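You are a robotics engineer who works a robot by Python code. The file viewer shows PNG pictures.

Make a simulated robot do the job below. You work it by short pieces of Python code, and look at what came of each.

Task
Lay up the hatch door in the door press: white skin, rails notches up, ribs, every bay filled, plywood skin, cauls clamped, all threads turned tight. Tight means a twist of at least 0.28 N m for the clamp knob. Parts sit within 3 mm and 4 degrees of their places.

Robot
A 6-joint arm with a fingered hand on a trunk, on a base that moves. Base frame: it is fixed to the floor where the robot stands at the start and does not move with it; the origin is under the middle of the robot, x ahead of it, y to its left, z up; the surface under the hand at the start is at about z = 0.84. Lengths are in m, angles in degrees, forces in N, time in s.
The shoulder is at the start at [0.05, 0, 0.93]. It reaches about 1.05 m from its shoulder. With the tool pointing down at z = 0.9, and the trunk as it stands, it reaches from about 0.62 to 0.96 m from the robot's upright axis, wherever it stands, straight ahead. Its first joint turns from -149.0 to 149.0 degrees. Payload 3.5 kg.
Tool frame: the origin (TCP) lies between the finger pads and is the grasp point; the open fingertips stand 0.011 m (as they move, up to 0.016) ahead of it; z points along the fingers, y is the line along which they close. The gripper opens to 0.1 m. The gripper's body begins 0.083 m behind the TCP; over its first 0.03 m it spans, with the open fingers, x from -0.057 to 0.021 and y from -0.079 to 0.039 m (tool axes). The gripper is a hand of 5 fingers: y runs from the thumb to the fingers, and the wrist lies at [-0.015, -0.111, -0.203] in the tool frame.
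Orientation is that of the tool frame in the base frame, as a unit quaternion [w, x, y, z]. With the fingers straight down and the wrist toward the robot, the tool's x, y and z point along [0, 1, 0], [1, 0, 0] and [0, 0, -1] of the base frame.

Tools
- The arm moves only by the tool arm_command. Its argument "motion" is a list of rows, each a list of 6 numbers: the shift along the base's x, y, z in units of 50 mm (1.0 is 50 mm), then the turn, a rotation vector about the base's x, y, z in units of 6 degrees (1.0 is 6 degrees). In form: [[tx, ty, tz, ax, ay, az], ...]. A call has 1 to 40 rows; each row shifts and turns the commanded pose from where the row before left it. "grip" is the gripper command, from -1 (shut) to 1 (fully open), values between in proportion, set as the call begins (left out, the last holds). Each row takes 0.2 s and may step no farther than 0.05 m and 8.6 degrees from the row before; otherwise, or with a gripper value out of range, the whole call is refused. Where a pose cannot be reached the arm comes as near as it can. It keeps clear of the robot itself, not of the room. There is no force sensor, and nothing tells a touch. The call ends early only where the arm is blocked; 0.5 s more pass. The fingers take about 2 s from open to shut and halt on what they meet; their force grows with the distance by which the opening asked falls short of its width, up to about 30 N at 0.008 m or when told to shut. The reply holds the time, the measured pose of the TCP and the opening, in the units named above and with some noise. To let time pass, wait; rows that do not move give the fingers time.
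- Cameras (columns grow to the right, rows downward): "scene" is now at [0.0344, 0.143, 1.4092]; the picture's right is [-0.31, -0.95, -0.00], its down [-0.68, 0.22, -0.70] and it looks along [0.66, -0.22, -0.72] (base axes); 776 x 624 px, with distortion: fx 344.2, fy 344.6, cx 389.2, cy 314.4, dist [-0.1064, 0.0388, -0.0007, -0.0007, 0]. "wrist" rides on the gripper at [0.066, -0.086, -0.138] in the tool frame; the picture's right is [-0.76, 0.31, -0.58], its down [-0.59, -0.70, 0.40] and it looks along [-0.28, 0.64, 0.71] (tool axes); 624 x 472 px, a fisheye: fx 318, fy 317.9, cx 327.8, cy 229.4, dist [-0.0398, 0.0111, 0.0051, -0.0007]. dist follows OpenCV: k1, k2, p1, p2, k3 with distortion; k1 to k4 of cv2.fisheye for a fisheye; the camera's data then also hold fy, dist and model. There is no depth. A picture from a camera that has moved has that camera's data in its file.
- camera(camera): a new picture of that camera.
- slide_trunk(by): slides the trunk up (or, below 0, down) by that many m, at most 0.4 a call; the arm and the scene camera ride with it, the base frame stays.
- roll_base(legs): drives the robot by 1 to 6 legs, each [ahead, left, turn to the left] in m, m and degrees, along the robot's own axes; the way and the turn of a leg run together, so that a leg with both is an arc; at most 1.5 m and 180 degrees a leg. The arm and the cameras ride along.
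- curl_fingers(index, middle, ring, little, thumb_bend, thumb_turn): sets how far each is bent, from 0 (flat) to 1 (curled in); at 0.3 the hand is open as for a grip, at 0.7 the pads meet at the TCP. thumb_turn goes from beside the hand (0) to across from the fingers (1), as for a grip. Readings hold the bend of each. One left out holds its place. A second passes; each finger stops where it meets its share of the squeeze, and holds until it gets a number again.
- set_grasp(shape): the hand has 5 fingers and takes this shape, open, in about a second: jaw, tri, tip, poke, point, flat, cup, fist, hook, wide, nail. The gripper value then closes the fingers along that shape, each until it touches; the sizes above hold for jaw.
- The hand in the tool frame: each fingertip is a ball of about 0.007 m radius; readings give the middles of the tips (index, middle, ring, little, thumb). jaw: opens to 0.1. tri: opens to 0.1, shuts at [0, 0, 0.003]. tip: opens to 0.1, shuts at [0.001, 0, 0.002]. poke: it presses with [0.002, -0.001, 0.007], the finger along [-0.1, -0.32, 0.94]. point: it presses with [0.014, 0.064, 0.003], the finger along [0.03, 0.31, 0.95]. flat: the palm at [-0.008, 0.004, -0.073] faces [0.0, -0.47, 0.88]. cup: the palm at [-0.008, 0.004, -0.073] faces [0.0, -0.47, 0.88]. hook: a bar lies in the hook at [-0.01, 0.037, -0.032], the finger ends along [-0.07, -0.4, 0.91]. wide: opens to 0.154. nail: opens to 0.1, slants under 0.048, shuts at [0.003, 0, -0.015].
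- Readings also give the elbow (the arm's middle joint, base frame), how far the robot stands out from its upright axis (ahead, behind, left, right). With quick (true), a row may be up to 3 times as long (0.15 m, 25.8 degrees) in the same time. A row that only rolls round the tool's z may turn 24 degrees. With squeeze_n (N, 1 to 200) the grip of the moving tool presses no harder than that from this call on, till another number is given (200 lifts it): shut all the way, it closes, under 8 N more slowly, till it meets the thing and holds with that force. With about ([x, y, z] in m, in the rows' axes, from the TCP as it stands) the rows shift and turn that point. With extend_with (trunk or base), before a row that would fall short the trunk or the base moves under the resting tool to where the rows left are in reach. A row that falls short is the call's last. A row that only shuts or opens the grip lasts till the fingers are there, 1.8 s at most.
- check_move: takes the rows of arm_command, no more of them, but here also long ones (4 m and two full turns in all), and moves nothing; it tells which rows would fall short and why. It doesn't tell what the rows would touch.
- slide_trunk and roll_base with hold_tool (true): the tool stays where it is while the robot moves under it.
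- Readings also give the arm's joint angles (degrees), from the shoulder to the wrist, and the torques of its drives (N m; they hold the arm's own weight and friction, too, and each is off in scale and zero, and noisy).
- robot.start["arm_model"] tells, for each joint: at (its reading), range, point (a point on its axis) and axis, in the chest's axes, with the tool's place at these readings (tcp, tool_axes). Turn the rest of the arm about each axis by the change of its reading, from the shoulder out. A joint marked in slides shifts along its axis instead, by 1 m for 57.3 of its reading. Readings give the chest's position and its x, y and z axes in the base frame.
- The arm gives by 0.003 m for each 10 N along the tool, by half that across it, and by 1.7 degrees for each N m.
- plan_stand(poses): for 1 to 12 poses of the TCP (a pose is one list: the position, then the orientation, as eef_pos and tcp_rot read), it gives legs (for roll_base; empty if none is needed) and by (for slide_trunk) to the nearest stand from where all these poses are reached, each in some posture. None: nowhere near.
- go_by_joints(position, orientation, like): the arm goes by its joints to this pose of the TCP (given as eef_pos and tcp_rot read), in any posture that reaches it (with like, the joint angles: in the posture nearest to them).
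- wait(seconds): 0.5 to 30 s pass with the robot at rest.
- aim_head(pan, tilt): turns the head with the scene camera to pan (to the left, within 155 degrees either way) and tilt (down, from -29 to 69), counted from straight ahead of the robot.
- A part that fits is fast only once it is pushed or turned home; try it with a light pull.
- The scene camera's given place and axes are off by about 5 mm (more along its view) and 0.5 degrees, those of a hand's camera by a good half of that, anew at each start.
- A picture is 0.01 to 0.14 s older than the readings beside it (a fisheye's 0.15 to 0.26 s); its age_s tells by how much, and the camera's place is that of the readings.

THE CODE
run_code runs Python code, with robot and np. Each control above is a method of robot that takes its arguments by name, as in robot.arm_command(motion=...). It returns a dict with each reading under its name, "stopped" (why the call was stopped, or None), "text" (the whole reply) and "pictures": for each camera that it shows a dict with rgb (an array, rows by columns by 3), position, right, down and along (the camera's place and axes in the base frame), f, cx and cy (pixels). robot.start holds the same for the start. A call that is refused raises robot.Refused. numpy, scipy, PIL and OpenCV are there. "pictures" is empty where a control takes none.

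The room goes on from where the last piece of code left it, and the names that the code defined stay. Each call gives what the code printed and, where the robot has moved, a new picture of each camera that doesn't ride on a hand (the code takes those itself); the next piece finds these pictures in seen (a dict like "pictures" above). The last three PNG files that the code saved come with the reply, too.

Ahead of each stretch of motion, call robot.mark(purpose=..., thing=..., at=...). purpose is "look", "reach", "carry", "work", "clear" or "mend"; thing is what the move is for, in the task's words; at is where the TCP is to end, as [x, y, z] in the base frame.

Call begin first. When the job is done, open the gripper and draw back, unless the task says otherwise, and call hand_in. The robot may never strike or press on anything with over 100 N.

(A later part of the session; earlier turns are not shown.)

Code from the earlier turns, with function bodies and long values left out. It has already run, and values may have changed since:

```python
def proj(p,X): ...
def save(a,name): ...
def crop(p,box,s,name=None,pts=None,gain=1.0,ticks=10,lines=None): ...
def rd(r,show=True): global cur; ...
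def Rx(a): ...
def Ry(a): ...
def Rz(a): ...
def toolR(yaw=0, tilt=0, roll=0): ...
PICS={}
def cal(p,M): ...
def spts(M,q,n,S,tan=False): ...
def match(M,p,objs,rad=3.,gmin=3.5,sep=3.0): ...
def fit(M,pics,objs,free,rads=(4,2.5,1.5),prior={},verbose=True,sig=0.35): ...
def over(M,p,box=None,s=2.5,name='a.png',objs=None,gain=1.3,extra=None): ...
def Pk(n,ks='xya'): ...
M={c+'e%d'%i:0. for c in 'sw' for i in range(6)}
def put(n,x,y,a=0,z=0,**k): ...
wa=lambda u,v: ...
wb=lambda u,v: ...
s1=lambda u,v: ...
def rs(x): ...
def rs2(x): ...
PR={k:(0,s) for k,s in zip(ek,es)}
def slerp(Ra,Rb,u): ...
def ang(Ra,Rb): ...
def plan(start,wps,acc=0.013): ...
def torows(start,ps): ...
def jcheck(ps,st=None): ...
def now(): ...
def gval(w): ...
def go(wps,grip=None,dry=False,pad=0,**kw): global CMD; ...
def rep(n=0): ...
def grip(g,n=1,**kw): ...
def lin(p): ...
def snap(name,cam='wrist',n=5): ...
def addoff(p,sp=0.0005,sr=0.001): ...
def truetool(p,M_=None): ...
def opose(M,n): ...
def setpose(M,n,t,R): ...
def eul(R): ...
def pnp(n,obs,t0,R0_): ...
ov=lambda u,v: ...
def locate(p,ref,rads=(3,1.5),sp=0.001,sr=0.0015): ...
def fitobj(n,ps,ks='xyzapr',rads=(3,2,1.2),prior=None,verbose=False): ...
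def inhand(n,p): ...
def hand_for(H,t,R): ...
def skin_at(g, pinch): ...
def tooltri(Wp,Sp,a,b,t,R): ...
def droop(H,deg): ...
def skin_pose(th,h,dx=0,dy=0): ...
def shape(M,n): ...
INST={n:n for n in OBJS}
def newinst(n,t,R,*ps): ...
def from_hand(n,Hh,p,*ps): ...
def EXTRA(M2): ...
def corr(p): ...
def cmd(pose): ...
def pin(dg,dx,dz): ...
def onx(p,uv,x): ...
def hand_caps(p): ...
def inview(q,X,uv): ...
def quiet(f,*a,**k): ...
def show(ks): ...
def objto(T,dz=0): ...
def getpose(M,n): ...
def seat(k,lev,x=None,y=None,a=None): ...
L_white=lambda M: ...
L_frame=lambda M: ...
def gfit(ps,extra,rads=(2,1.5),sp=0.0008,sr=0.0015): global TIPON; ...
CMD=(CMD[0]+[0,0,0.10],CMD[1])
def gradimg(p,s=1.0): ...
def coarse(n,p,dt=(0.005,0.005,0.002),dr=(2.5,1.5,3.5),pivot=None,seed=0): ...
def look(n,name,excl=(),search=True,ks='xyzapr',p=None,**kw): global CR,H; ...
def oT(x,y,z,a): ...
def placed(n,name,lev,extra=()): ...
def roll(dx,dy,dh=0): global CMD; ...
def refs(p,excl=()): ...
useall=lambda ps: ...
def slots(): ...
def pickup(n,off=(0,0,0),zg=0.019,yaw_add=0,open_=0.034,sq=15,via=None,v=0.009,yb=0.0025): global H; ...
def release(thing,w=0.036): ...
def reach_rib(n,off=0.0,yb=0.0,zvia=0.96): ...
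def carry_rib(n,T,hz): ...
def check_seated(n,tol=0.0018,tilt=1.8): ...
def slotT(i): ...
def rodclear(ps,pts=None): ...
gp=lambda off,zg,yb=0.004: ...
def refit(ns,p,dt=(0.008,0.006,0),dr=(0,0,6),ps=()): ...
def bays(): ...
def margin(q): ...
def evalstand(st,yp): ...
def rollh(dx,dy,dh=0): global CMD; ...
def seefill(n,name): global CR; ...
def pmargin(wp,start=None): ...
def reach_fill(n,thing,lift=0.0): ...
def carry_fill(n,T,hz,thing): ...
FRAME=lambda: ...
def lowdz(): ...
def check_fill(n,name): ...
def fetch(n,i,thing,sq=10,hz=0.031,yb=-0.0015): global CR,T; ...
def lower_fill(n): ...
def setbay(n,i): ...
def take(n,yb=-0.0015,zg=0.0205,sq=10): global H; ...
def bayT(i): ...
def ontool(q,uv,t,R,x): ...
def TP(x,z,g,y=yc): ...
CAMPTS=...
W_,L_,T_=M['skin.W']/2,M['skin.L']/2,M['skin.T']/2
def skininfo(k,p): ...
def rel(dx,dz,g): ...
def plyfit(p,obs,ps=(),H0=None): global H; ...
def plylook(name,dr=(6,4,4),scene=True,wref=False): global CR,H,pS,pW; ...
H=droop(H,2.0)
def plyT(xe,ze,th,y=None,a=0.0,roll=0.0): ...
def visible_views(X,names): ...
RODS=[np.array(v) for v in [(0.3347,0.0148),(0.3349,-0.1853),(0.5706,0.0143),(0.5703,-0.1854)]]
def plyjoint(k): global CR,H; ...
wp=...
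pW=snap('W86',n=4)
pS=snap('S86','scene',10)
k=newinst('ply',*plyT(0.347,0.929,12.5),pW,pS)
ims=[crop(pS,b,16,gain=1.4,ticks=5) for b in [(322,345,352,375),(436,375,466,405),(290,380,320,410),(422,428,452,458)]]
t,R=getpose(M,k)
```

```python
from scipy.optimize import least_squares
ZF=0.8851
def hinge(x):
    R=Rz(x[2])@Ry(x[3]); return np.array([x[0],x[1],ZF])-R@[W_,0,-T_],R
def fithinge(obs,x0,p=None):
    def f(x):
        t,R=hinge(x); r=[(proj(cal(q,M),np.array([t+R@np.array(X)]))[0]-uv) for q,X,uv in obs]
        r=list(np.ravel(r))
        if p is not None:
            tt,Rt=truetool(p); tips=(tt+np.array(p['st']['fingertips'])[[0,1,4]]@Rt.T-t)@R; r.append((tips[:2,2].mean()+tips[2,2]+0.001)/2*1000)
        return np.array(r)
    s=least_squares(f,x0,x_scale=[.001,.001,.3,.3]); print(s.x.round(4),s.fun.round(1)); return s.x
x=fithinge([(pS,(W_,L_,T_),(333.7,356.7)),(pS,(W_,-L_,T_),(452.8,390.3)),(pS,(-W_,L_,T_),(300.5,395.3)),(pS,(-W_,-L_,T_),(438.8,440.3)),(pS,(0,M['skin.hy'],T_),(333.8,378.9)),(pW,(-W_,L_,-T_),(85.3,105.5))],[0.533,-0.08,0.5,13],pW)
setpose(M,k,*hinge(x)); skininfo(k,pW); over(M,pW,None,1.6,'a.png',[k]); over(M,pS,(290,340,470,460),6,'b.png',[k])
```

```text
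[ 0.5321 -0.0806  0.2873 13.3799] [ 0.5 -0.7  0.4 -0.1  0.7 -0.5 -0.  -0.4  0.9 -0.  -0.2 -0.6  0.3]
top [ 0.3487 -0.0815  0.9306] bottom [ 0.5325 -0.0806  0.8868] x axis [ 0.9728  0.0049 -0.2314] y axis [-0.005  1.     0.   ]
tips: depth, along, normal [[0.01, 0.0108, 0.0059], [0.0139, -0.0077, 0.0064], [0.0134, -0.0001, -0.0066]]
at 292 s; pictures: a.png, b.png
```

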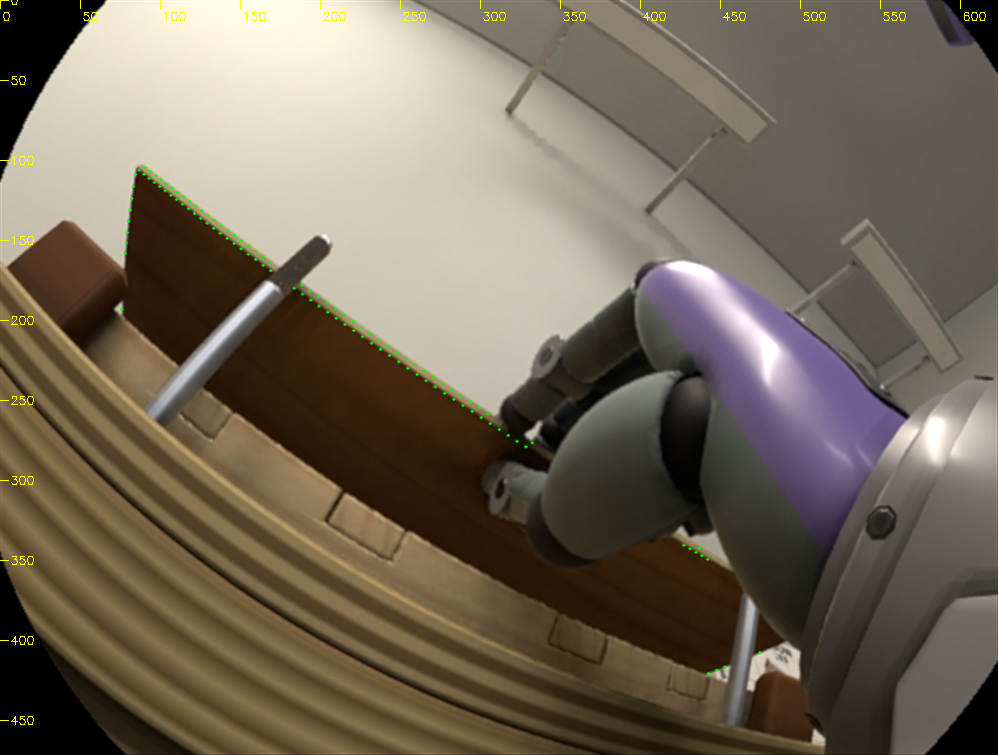

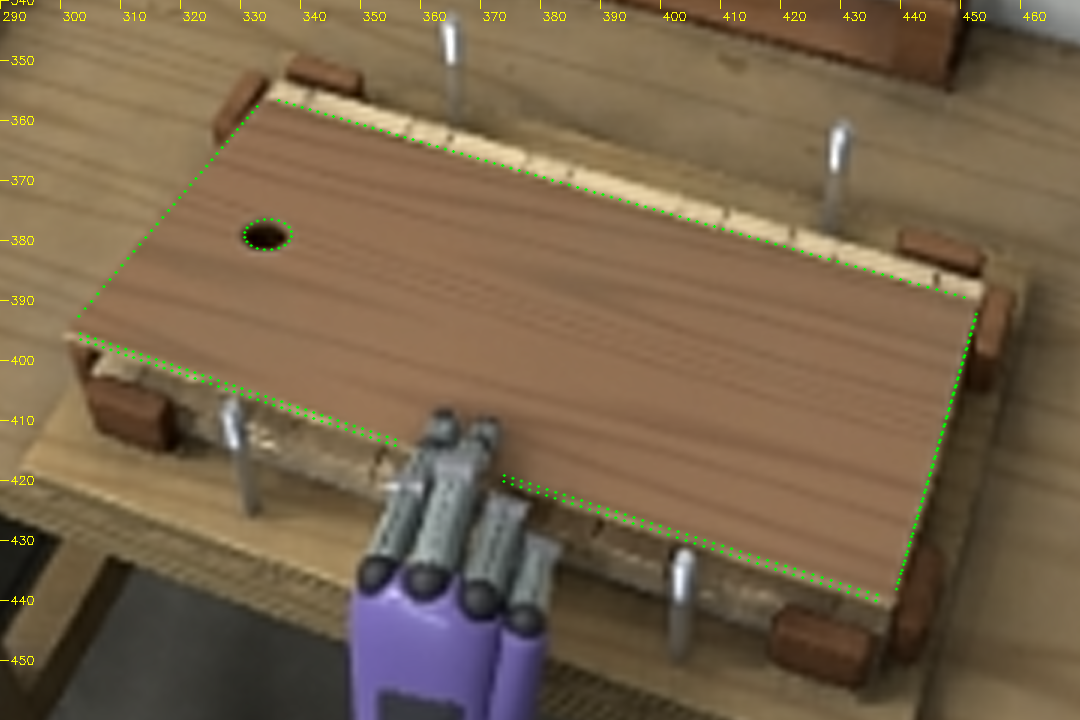

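```python
tp=np.array(cur['fingertips']); cpin=(tp[:2].mean(0)+tp[4])/2; P0=CMD[0]+CMD[1]@cpin; Rh0=CMD[1].copy(); print(cpin,P0)
def pin(dg,dx,dz,dy=0.001):
    R=Ry(dg)@Rh0; return P0+[dx,dy,dz]-R@cpin,R
wp=[pin(11,-0.0042,-0.014)+(0.012,0.01),pin(20,-0.0062,-0.025)+(0.010,0.004),pin(22,-0.0064,-0.030)+(0.004,)]
print(pmargin(wp)); go(wp,pad=2); print(cur['fingertips'])
pW=snap('W87',n=4); pS=snap('S87','scene',10); locate(pS,refs(pS,('ply',)),sp=0.003,sr=0.003); locate(pW,refs(pW,('ply',)),sp=0.001,sr=0.002)
k=newinst('ply',*hinge([0.531,-0.0804,0.1,3.5]),pW,pS); skininfo(k,pW)
over(M,pW,None,1.6,'a.png',[k]); over(M,pS,(290,340,470,460),6,'b.png',[k])
```

```text
[-0.0014  0.0015  0.0015] [ 0.3594 -0.0776  0.929 ]
(np.float64(8.639129338535426), np.float64(0.04986915277449537), 13)
t 295.3 rows 15 tcp [ 0.3513 -0.0786  0.8999] err mm [ 0.4 -3.2  1.8] deg [-0.04 -0.12 -0.55] eef-cam [ 0.2 -0.7 -0.8] w 0.0042 
   q [-64.2, 49.6, 0.0, 2.8, -125.0, -78.0, 139.9] tq [-0.9, 6.46, -0.6, -20.91, 0.08, 0.5, -0.07] bend [0.71, 0.71, 1.0, 1.0, 0.7, 1.0]
[[0.008, 0.0057, 0.0007], [-0.0091, 0.0061, 0.0025], [-0.023, -0.0199, -0.0548], [-0.0316, -0.017, -0.0629], [-0.0014, -0.0067, 0.0033]]
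S87 off mm [ 1.3 -0.6  0.6 -0.3  0.3  0.9]
W87 off mm [ 1.7  0.  -0.2 -1.8  2.3  0.1]
top [ 0.3425 -0.0807  0.8984] bottom [ 0.5311 -0.0804  0.8869] x axis [ 0.9981  0.0017 -0.061 ] y axis [-0.0017  1.      0.    ]
tips: depth, along, normal [[0.0118, 0.0105, 0.0069], [0.0158, -0.0062, 0.0068], [0.012, 0.001, -0.0057]]
at 295 s; pictures: scene, a.png, b.png
```

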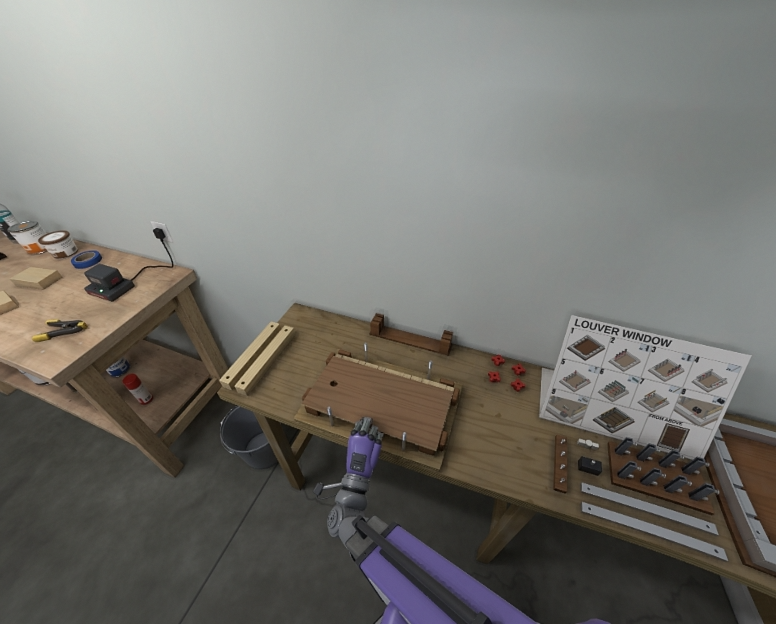

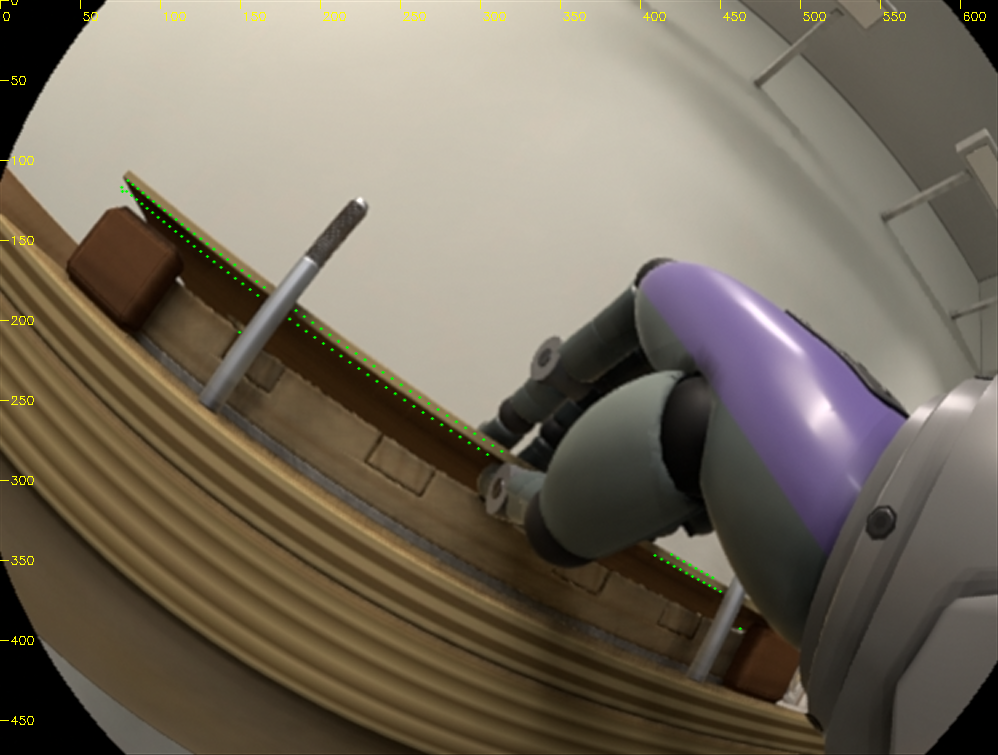

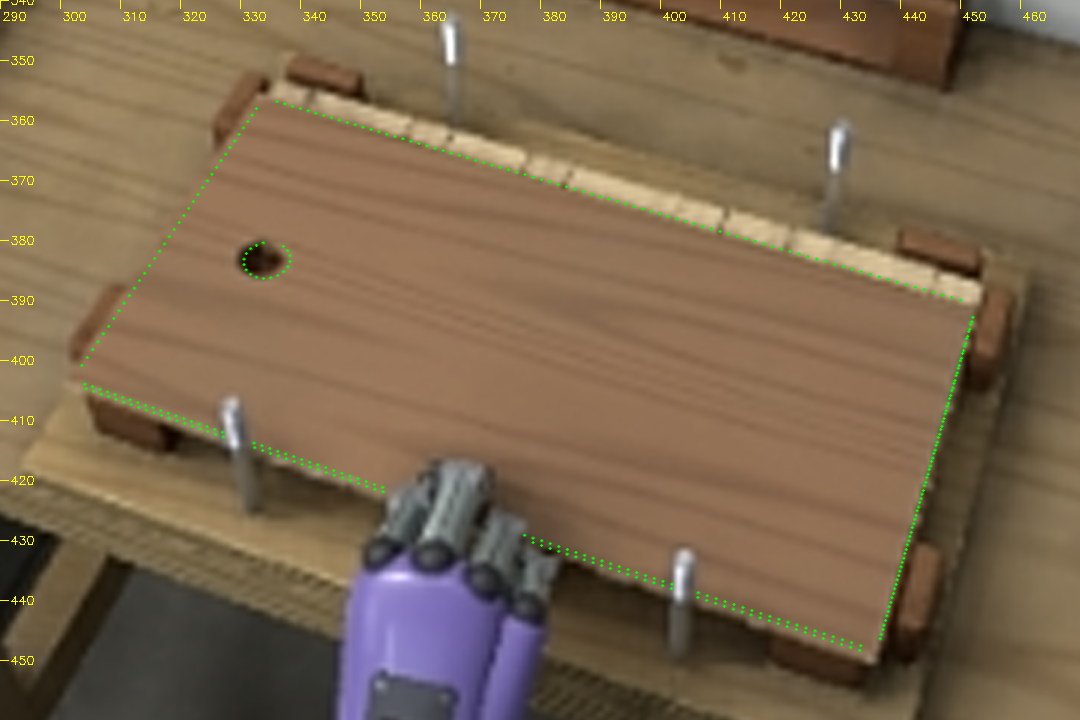

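```python
robot.mark(purpose="work",thing="plywood skin",at=[0.352,-0.08,0.907])
P0=CMD[0].copy(); R0=CMD[1].copy()
wp=[(P0+[-0.005,0,0.002],R0,0.003,0.002),(P0+[-0.021,0,0.002],R0,0.006,0.003),(P0+[-0.023,0,0.0125],R0,0.006)]
print(pmargin(wp)); go(wp,grip=gval(0.014),pad=2); print(cur['fingertips'])
pW=snap('W88',n=4); pS=snap('S88','scene',10); locate(pS,refs(pS,('ply',)),sp=0.003,sr=0.003); locate(pW,refs(pW,('ply',)),sp=0.001,sr=0.002)
k=newinst('ply',*hinge([0.529,-0.0804,0.1,2.9]),pW,pS); skininfo(k,pW)
over(M,pW,None,1.6,'a.png',[k]); over(M,pS,(290,340,470,460),6,'b.png',[k])
```

```text
(np.float64(8.000392377695508), np.float64(0.05284385558528856), 6)
t 297.4 rows 8 tcp [ 0.3288 -0.0779  0.9101] err mm [ 0.8 -2.5 -0.5] deg [ 0.18  0.33 -0.59] eef-cam [ 1.3 -0.3  0.7] w 0.0131 
   q [-67.2, 49.9, 0.0, 1.9, -122.5, -79.4, 138.4] tq [-0.96, 8.67, 0.13, -25.42, -0.98, -1.03, -0.03] bend [0.64, 0.64, 0.94, 0.96, 0.64, 1.0]
[[0.0087, 0.0148, 0.0038], [-0.009, 0.0145, 0.0041], [-0.0234, -0.017, -0.0422], [-0.0327, -0.0168, -0.0499], [-0.0006, -0.0149, 0.0027]]
S88 off mm [ 0.3 -1.7  1.2  0.3  0.4  0.2]
W88 off mm [ 1.8 -0.  -0.1 -0.3  0.3  0.4]
top [ 0.3404 -0.0807  0.8964] bottom [ 0.5291 -0.0804  0.8869] x axis [ 0.9987  0.0017 -0.0506] y axis [-0.0017  1.      0.    ]
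tips: depth, along, normal [[-0.0035, 0.0125, 0.026], [-0.001, -0.005, 0.0256], [-0.0122, 0.0021, -0.002]]
at 297 s; pictures: scene, a.png, b.png
```

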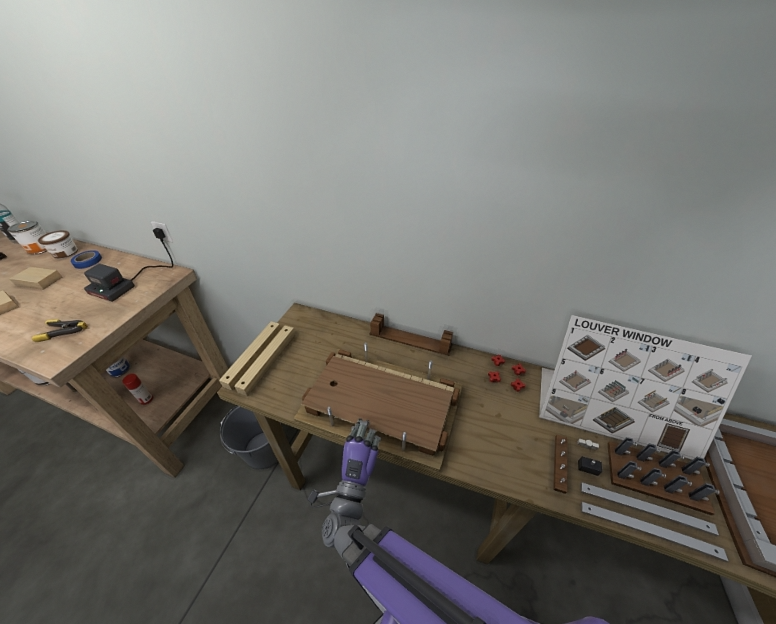

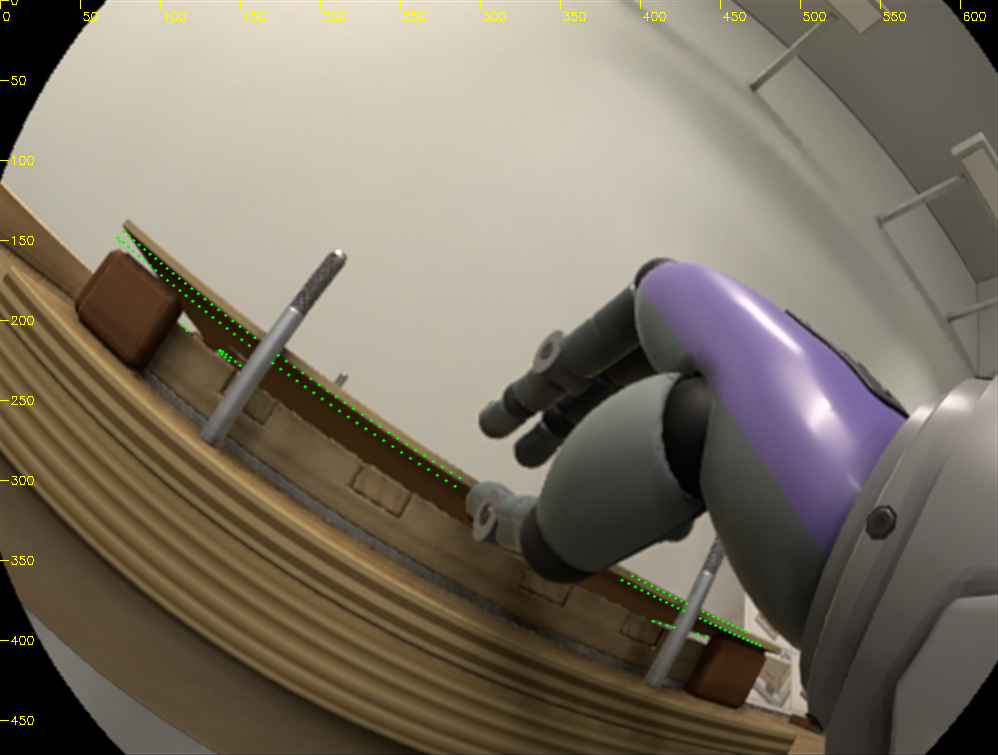

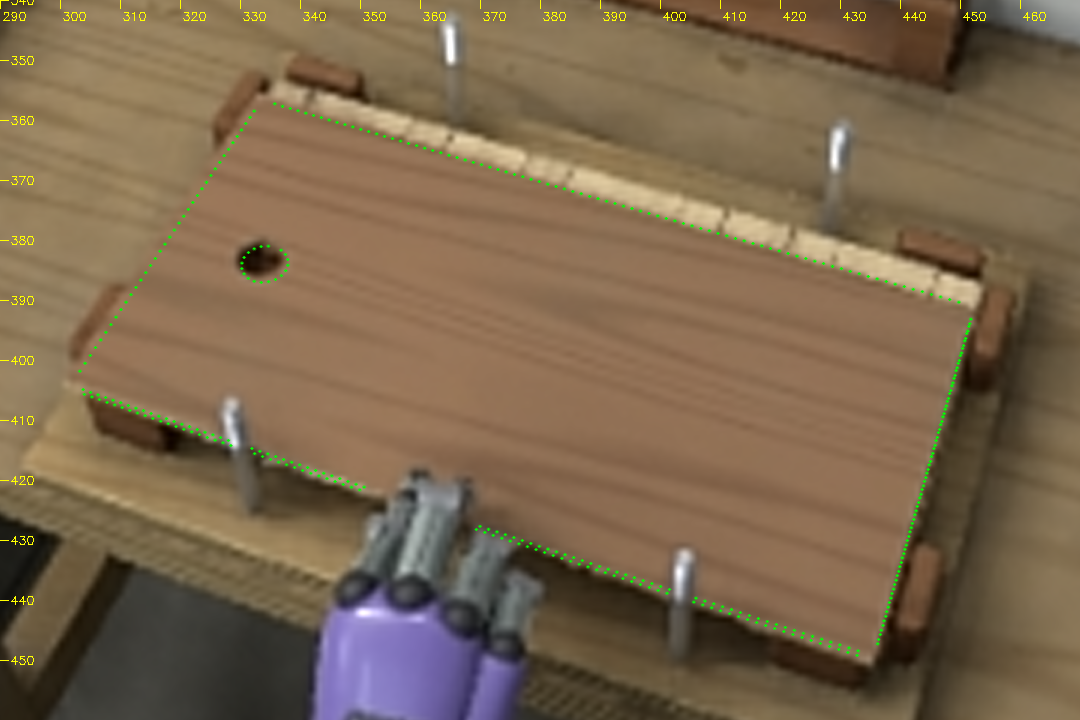

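```python
P0=CMD[0].copy(); R0=CMD[1].copy()
wp=[(P0+[0.003,-0.001,0.0035],R0,0.004,0.001),(P0+[0.0185,-0.001,0.003],R0,0.005,0.001),(P0+[0.0243,-0.001,0.002],R0,0.0025)]
go(wp,pad=2); print(cur['fingertips'])
pW=snap('W89',n=4); pS=snap('S89','scene',10); locate(pS,refs(pS,('ply',)),sp=0.003,sr=0.003); locate(pW,refs(pW,('ply',)),sp=0.001,sr=0.002)
k=newinst('ply',*hinge([0.5469,-0.0803,0.0,0.0]),pW,pS); skininfo(k,pW)
over(M,pW,None,1.6,'a.png',[k]); over(M,pS,(290,340,470,460),6,'b.png',[k])
```

```text
t 299.4 rows 9 tcp [ 0.3529 -0.0783  0.9127] err mm [ 0.6 -1.9  0.1] deg [ 0.04  0.38 -0.49] eef-cam [ 2.4 -1.4 -0.1] w 0.0131 
   q [-64.0, 50.7, 0.0, 2.3, -124.7, -76.9, 139.1] tq [-0.82, 9.06, -0.72, -25.37, -0.98, -1.14, -0.06] bend [0.64, 0.64, 0.94, 0.96, 0.64, 1.0]
[[0.0087, 0.0148, 0.0038], [-0.009, 0.0145, 0.0041], [-0.0233, -0.0162, -0.0406], [-0.0332, -0.0154, -0.0488], [-0.0006, -0.0149, 0.0027]]
S89 off mm [-0.8 -0.6 -1.4  2.   0.1 -2.2]
W89 off mm [ 2.  -0.4 -1.3  2.1 -0.8  0. ]
top [ 0.3579 -0.0803  0.8869] bottom [ 0.5469 -0.0803  0.8869] x axis [1. 0. 0.] y axis [0. 1. 0.]
tips: depth, along, normal [[0.0045, 0.0112, 0.0372], [0.007, -0.0064, 0.0366], [-0.0056, 0.0007, 0.0096]]
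at 299 s; pictures: scene, a.png, b.png
```

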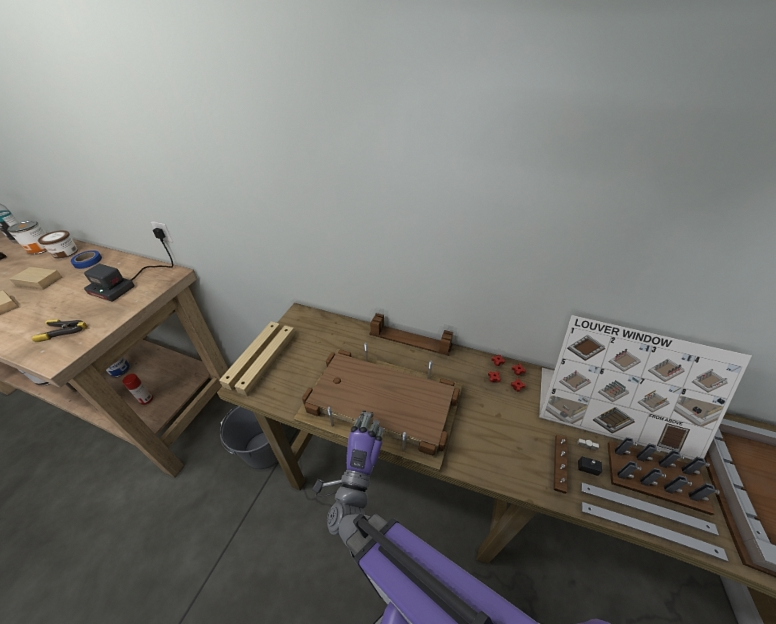

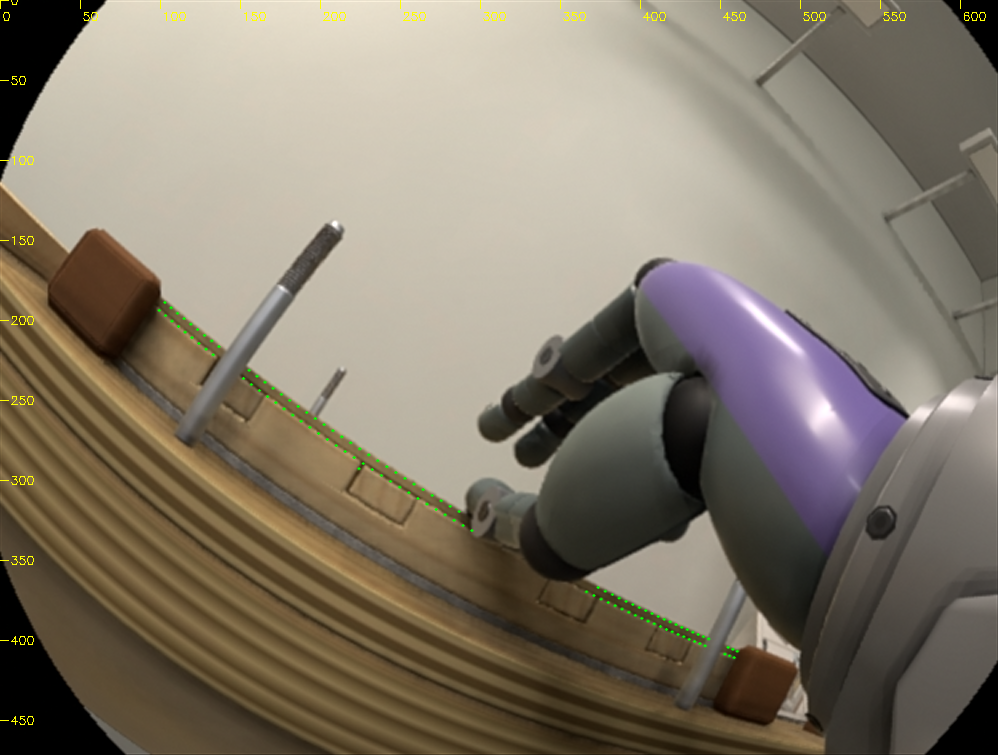

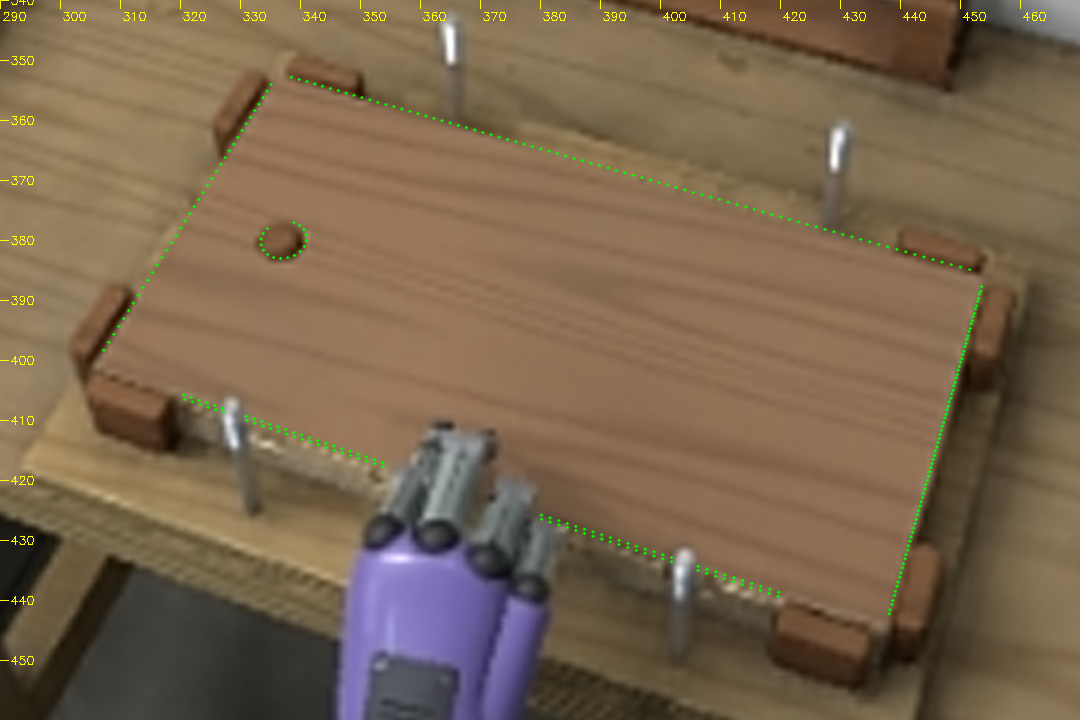

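```python
seat(INST['ply'],lambda M:M['skin.T']*1.5+M['rail.H']); print(getpose(M,INST['ply']))
robot.mark(purpose="clear",thing="plywood skin",at=[0.47,0.02,0.99])
P0=CMD[0].copy(); R0=CMD[1].copy()
wp=[(P0+[-0.004,0,0.03],Ry(6)@R0,0.02,0.015),(np.array([0.385,-0.07,1.0]),toolR(12,38),0.04,0.04),(np.array([0.45,-0.01,1.01]),toolR(55,8),0.04,0.04),(np.array([0.472,0.025,0.99]),toolR(90,0),0.04)]
ps=plan(CMD,wp); print(pmargin(wp),rodclear(ps,CAMPTS)); Q,bad,jump=jcheck(ps); print(Q.min(0).round(1),Q.max(0).round(1),jump.round(0))
```

```text
(array([ 0.4524, -0.0803,  0.8868]), array([[1., 0., 0.],
       [0., 1., 0.],
       [0., 0., 1.]]))
(np.float64(-9.604598768334496), np.float64(0.051520908796855086), 19) 0.12215347028586737
[ -64.8   52.2    0.    -2.4 -123.1  -74.8  -59.9] [-36.7  88.8   0.   10.7  31.4 -26.6 137.6] [ 3.  6.  0.  2. 21.  8. 23.]
at 299 s; pictures: none, as the robot has not moved
```

```python
best=[]
for x1,y1,z1,a1,g1 in [(0.43,-0.05,0.97,10,50),(0.44,-0.04,0.96,15,48),(0.45,-0.03,0.965,20,45),(0.43,-0.04,0.955,20,50),(0.46,-0.03,0.96,30,40)]:
    for v2 in [None,(0.48,0.02,0.985,60,15)]:
        wp=[(P0+[0.004,0,0.028],Ry(2)@R0,0.02,0.015),(np.array([x1,y1,z1]),toolR(a1,g1),0.04,0.04)]+([(np.array(v2[:3]),toolR(*v2[3:]),0.04,0.04)] if v2 else [])+[(np.array([0.472,0.03,0.985]),toolR(90,0),0.04)]
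        ps=plan(CMD,wp); Q,bad,jump=jcheck(ps); print((x1,y1,z1,a1,g1),v2,np.round(pmargin(wp),3),round(rodclear(ps,CAMPTS),3),Q[:,5].max().round(0),jump.round(0))
```

```text
(0.43, -0.05, 0.97, 10, 50) None [ 0.509  0.051 18.   ] 0.071 -11.0 [ 3.  5.  0.  2. 40. 10. 44.]
(0.43, -0.05, 0.97, 10, 50) (0.48, 0.02, 0.985, 60, 15) [ 1.96   0.051 18.   ] 0.071 -13.0 [ 3.  5.  0.  1. 44. 10. 46.]
(0.44, -0.04, 0.96, 15, 48) None [ 2.433  0.051 18.   ] 0.064 -9.0 [ 3.  5.  0.  2. 49. 11. 53.]
(0.44, -0.04, 0.96, 15, 48) (0.48, 0.02, 0.985, 60, 15) [ 2.945  0.051 18.   ] 0.065 -12.0 [ 4.  5.  0.  1. 49. 11. 51.]
(0.45, -0.03, 0.965, 20, 45) None [ 2.194  0.051 18.   ] 0.067 -9.0 [ 4.  4.  0.  1. 54. 12. 58.]
(0.45, -0.03, 0.965, 20, 45) (0.48, 0.02, 0.985, 60, 15) [ 2.226  0.051 18.   ] 0.067 -11.0 [ 4.  4.  0.  1. 49. 12. 52.]
(0.43, -0.04, 0.955, 20, 50) None [ 0.632  0.051 17.   ] 0.071 -5.0 [ 4.  4.  0.  2. 91. 12. 94.]
(0.43, -0.04, 0.955, 20, 50) (0.48, 0.02, 0.985, 60, 15) [ 1.531  0.051 18.   ] 0.07 -8.0 [ 4.  4.  0.  1. 66. 12. 68.]
(0.46, -0.03, 0.96, 30, 40) None [-0.238  0.051 18.   ] 0.072 -6.0 [ 4.  4.  0.  1. 81. 12. 85.]
(0.46, -0.03, 0.96, 30, 40) (0.48, 0.02, 0.985, 60, 15) [-0.258  0.05  18.   ] 0.072 -7.0 [ 4.  4.  0.  1. 62. 12. 64.]
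at 299 s; pictures: none, as the robot has not moved
```

```python
wp=[(P0+[0.004,0,0.028],Ry(4)@R0,0.02,0.015),(np.array([0.43,-0.05,0.955]),toolR(0,36),0.04,0.04),(np.array([0.465,-0.005,0.975]),toolR(22,6),0.04,0.05),(np.array([0.472,0.03,0.98]),toolR(90,0),0.04)]
ps=plan(CMD,wp); Q,bad,jump=jcheck(ps); m=pmargin(wp); print(np.round(m,3),round(rodclear(ps,CAMPTS),3),Q[:,5].max().round(0),jump.round(0))
assert m[0]>1 and rodclear(ps,CAMPTS)>0.02 and jump.max()<25
go(wp,grip=gval(0.044))
robot.mark(purpose="reach",thing="caul",at=[0.4726,0.321,0.867])
roll(0.0,0.285)
```

```text
[ 2.931  0.042 21.   ] 0.069 -44.0 [ 2.  5.  0.  1. 13.  6. 15.]
t 303.9 rows 21 tcp [0.4734 0.0263 0.9791] err mm [ 1.4 -3.7 -0.9] deg [-0.13 -0.09 -0.26] eef-cam [ 1.   1.  -0.6] w 0.0433 
   q [-36.8, 87.9, 0.0, 10.8, 31.3, -66.9, -60.0] tq [-0.99, 15.31, -0.93, -2.63, 0.63, 0.61, -0.08] bend [0.52, 0.52, 0.94, 0.96, 0.53, 1.0]
{'stopped': None, 'time_s': 306.0, 'eef_pos': [0.4753, 0.3063, 0.9794], 'tcp_rot': [0.0, 0.004, 1.0, -0.001], 'gripper_width': 0.0433, 'bend': [0.52, 0.52, 0.94, 0.96, 0.53, 1.0], 'joint angles': [-36.7, 87.9, 0.0, 10.8, 31.3, -66.9, -59.9], 'joint torques': [-1.58, 14.25, -0.94, -1.69, 0.56, 0.88, 0.05], 'robot x, y, heading': [-0.0981, -0.2049, -0.0], 'chest position': [-0.0958, -0.2033, 1.2075]}
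[0.637, 0.333, 0.572, 0.31]
t 306.0 rows 0 tcp [0.4758 0.3077 0.9801] err mm [ 2.9 -3.6  0.1] deg [-0.06 -0.08 -0.41] eef-cam [-0.5 -1.4 -0.7] w 0.0433 
   q [-36.7, 87.9, 0.0, 10.8, 31.3, -66.9, -59.9] tq [-1.58, 14.25, -0.94, -1.69, 0.56, 0.88, 0.05] bend [0.52, 0.52, 0.94, 0.96, 0.53, 1.0]
at 306 s; pictures: scene
```

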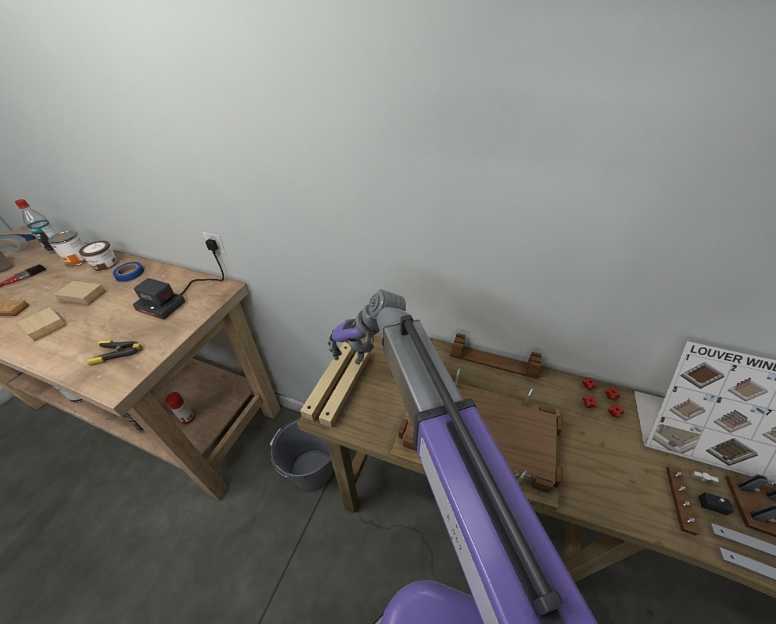

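```python
p=snap('W90',n=5); locate(p,refs(p),sp=0.002,sr=0.003); CR=corr(p); print('CR',(CR[0]*1000).round(1),eul(CR[1])); over(M,p,None,1.4,'b.png')
t,R=getpose(M,'caul0'); Rt=toolR(90+eul(R)[0],0); g=t+[0,0,0.0255]+Rt@[0,-0.0005,0]
go([cmd((g+[0,0,0.03],Rt))+(0.03,0.015),cmd((g,Rt))+(0.01,)],pad=1)
grip(-1,squeeze_n=22)
H=(Rt.T@(t-g),Rt.T@R); H[0][1]=-0.003
p=snap('W91',n=3); save(p['rgb'],'w.png')
```

```text
W90 off mm [-1.4  3.2 -2.5 -1.4  0.8 -0.9]
CR [-1.4  0.7  2.6] [0.46 0.03 0.14]
t 308.6 rows 8 tcp [0.4727 0.3199 0.868 ] err mm [ 1.6 -1.1 -0.1] deg [-0.19  0.09 -0.54] eef-cam [ 0.  -0.5 -1.2] w 0.044 
   q [-37.6, 78.6, 0.0, 11.9, 33.8, -58.8, -65.1] tq [-1.92, 14.89, -0.94, -8.26, 0.7, 0.58, -0.11] bend [0.52, 0.52, 0.94, 0.96, 0.52, 1.0]
t 310.1 rows 1 tcp [0.4726 0.3196 0.8675] err mm [ 1.5 -1.5 -0.6] deg [-0.18  0.11 -0.52] eef-cam [ 0.4  0.2 -0.4] w 0.0289 
   q [-37.6, 78.6, 0.0, 11.9, 33.9, -58.8, -65.2] tq [-1.72, 15.08, -0.38, -8.27, 0.57, 0.72, -0.1] bend [0.59, 0.58, 0.98, 1.0, 0.57, 1.0]
   tips [[0.008, 0.0209, 0.0042], [-0.009, 0.0223, 0.0046], [-0.0231, -0.0191, -0.0489], [-0.0317, -0.0178, -0.0571], [0.0005, -0.0231, 0.003]]
at 310 s; pictures: scene, b.png, w.png
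```

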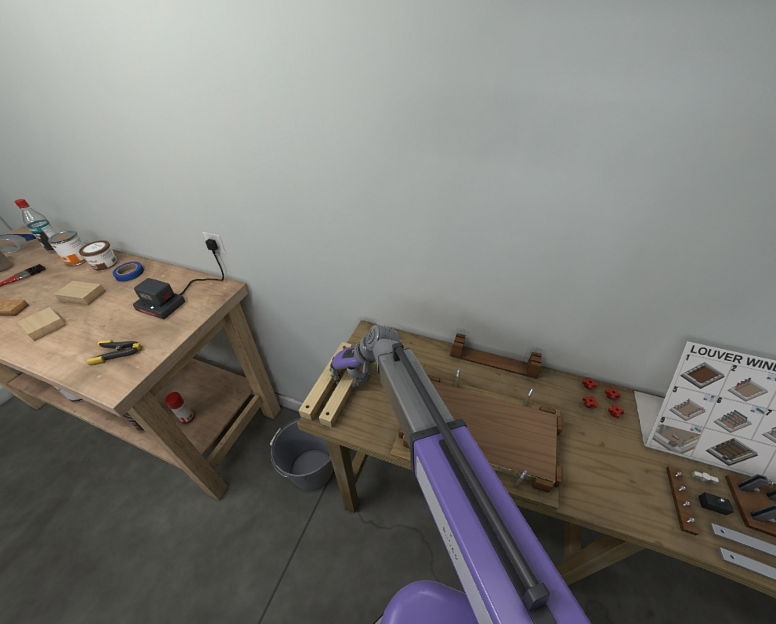

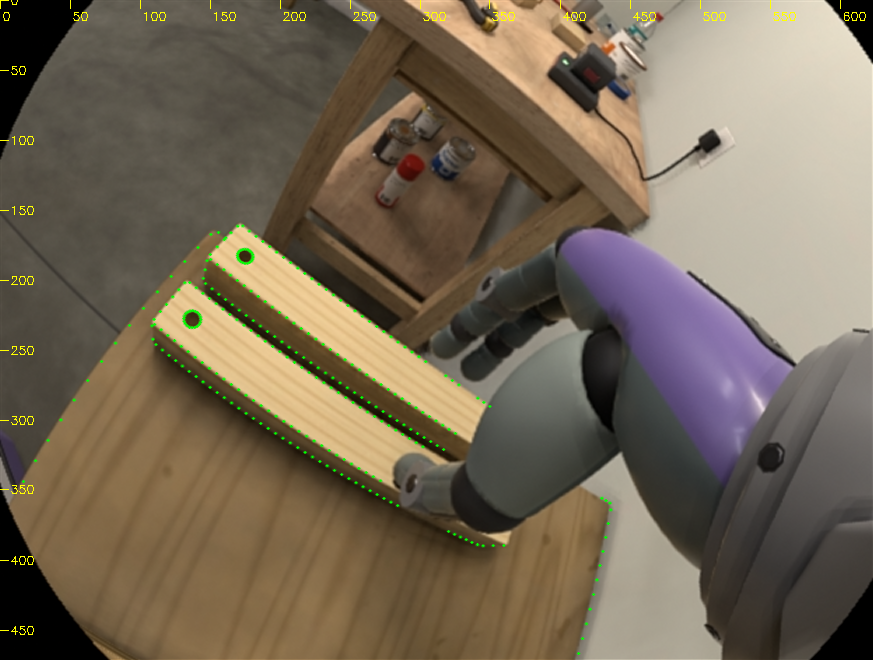

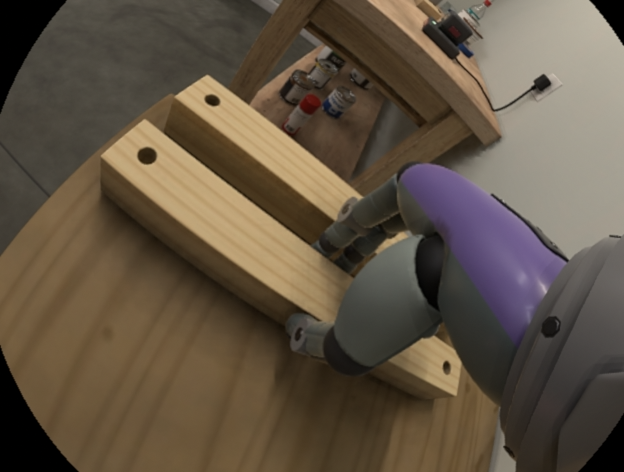

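```python
ZC=ZF+M['skin.T']
def caulT(j):
    a,b=RODS[j],RODS[j+2]; return (np.r_[(a+b)/2,ZC],Rz(np.degrees(np.arctan2(b[1]-a[1],b[0]-a[0]))))
def carry_caul(T):
    robot.mark(purpose="carry",thing="caul",at=[float(x) for x in objto(T)[0]])
    P0=CMD[0].copy(); y=T[0][1]
    wp=[(P0+[0,0,0.05],CMD[1],0.025,0.03),oT(0.46,0.17,0.958,0)+(0.04,0.07),oT(T[0][0],y+0.02,0.964,0)+(0.04,0.02),objto(T,0.9495-ZC)+(0.012,)]
    m=pmargin(wp); print(m); assert m[0]>1
    go(wp,pad=3)
T=caulT(1); CR=(np.array([-0.002,0.002,0.0012]),Rz(0.3)@Rx(0.2))
carry_caul(T)
p=look('caul0','W92',dr=(3,3,3),dt=(0.004,0.004,0.003))
def rodpts(): return np.array([[r[0]+0.003*np.cos(a),r[1]+0.003*np.sin(a),0.9413] for r in RODS for a in np.linspace(0,6.28,9)[:-1]])
over(M,p,None,1.6,'a.png',[INST['caul0'],INST['ply']],extra=rodpts())
```

```text
(np.float64(7.807115615585661), np.float64(0.06986749934708983), 17)
t 314.3 rows 20 tcp [ 0.4515 -0.1827  0.9758] err mm [ 0.9 -2.3 -0.4] deg [-0.22  0.1  -0.4 ] eef-cam [ 1.1 -1.4 -0.1] w 0.0282 
   q [10.0, 86.9, 0.0, 2.4, 36.3, -93.5, -99.8] tq [-1.79, 12.14, -0.85, -3.05, 0.86, 0.01, -0.07] bend [0.59, 0.58, 1.0, 1.0, 0.57, 1.0]
W92 off mm [ 0.3  0.9 -1.1 -2.9 -0.4 -0.6]
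coarse [ 2.   2.5 -1.3] [-1.7  0.2 -0.2] -1.92 -4.02
caul0@0 [ 0.4534 -0.1833  0.9479] eul [-0.44  0.01 -1.37] sd [0.21 0.26 0.2  0.11 0.2  0.27]
H [-0.0015 -0.001   0.0265] [-90.29  -0.06  -1.18] CR [-1.4  1.9  1.8] [ 0.43 -0.08  0.38]
at 314 s; pictures: scene, a.png
```

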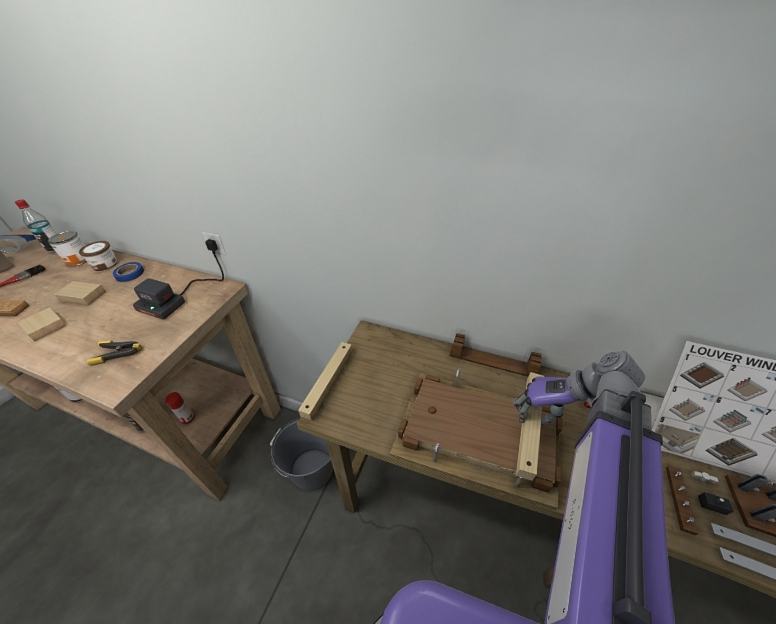

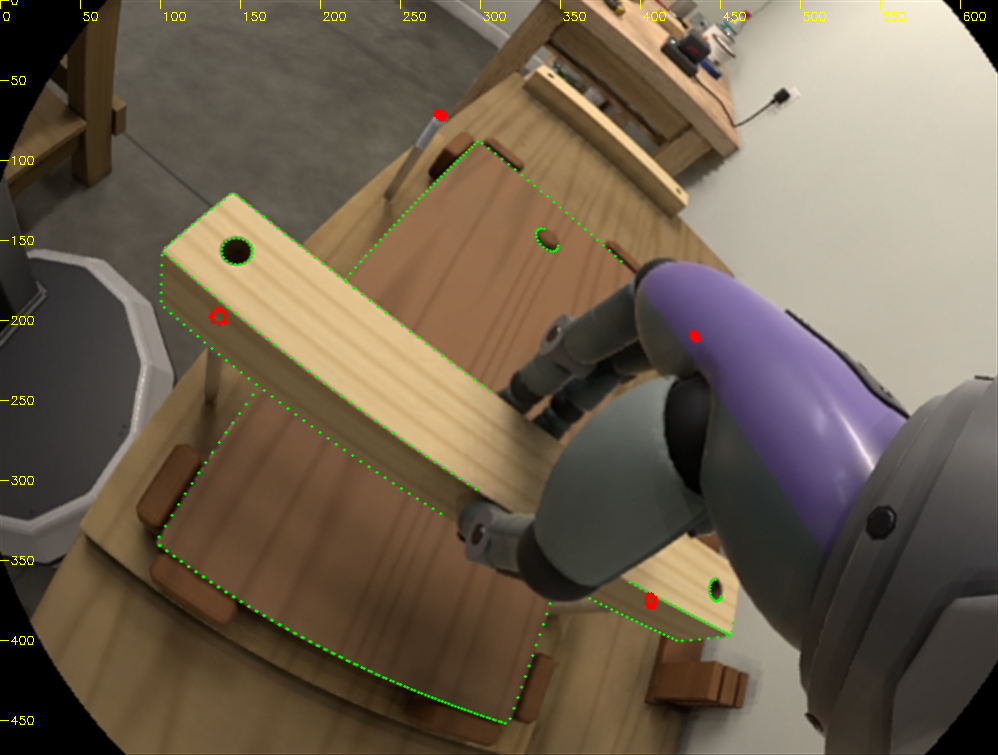

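```python
pS=snap('S92','scene',10); kp=INST['ply']; kc=INST['caul0']
ksS=addoff(pS,0.003,0.003); ksW=addoff(p,0.0008,0.0015); ks2=addoff(PICS['S89'],0.003,0.003); ks3=addoff(PICS['W89'],0.001,0.002)
use=[o for o in p['objs'] if o.split('@')[0] not in('bench','rack') and not o.startswith('knob')]
quiet(fit,M,[pS,p,PICS['S89'],PICS['W89']],use,ksS+ksW+ks2+ks3+Pk(kp,'xya')+Pk(kc,'xyzapr'),rads=(2,1.3,1.0),prior=PR)
print(np.round([M[x]*1000 for x in ksW],1),getpose(M,kp)[0],eul(getpose(M,kp)[1]),getpose(M,kc)[0],eul(getpose(M,kc)[1]))
H=inhand(kc,p); CR=corr(p); print(H[0],(CR[0]*1000).round(1))
q=cal(p,M); ims=[]
for X_ in [np.r_[RODS[0],0.9413],np.r_[RODS[1],0.87],np.r_[RODS[3],0.89]]:
    u=proj(q,np.array([X_]))[0].round(); ims.append(crop(q,(u[0]-25,u[1]-25,u[0]+25,u[1]+25),8,gain=1.8,lines=[(np.r_[r,0.858],np.r_[r,0.9413]) for r in RODS]))
save(np.hstack(ims),'c.png')
```

```text
[-0.   0.8 -0.6 -3.4  1.   0.7] [ 0.4515 -0.0807  0.8868] [0.11 0.   0.  ] [ 0.4527 -0.1835  0.9483] [-0.36  0.1  -1.42]
[-0.0015 -0.001   0.0265] [-0.7  2.   1.4]
at 314 s; pictures: c.png
```

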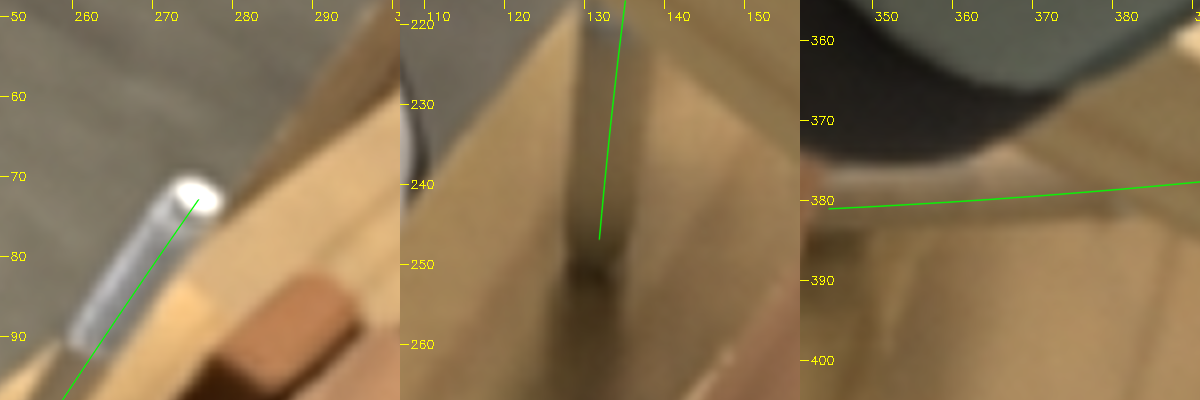

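```python
T=(T[0]+[-0.0002,0,0],T[1])
def top_only_check(n,p):
    k=from_hand(n,H,p); locate(p,refs(p,(n,)),sp=0.0008); t,R=truetool(p); setpose(M,k,t+R@H[0],R@H[1]); print('expected',getpose(M,k)[0],eul(getpose(M,k)[1])); over(M,p,None,1.6,'a.png',[k],extra=rodpts()); return k
go([objto(T,0.945-ZC)+(0.003,0.001),objto(T,0.9395-ZC)+(0.003,0.001),objto(T,0.931-ZC)+(0.004,)],pad=2)
p=snap('W93',n=4); k=top_only_check('caul0',p)
```

```text
t 316.2 rows 9 tcp [ 0.451  -0.1859  0.9575] err mm [ 0.8 -3.  -1.4] deg [-0.34 -0.02 -0.68] eef-cam [1.  1.9 0.9] w 0.0282 
   q [10.7, 84.7, 0.0, 2.5, 37.6, -92.2, -101.8] tq [-1.01, 11.24, -0.54, -4.76, 0.89, -0.14, -0.13] bend [0.59, 0.58, 1.0, 1.0, 0.57, 1.0]
W93 off mm [-0.6  1.1 -0.  -1.5  0.  -1.2]
expected [ 0.4521 -0.1856  0.9308] [-0.41 -0.17 -0.01]
at 316 s; pictures: scene, a.png
```

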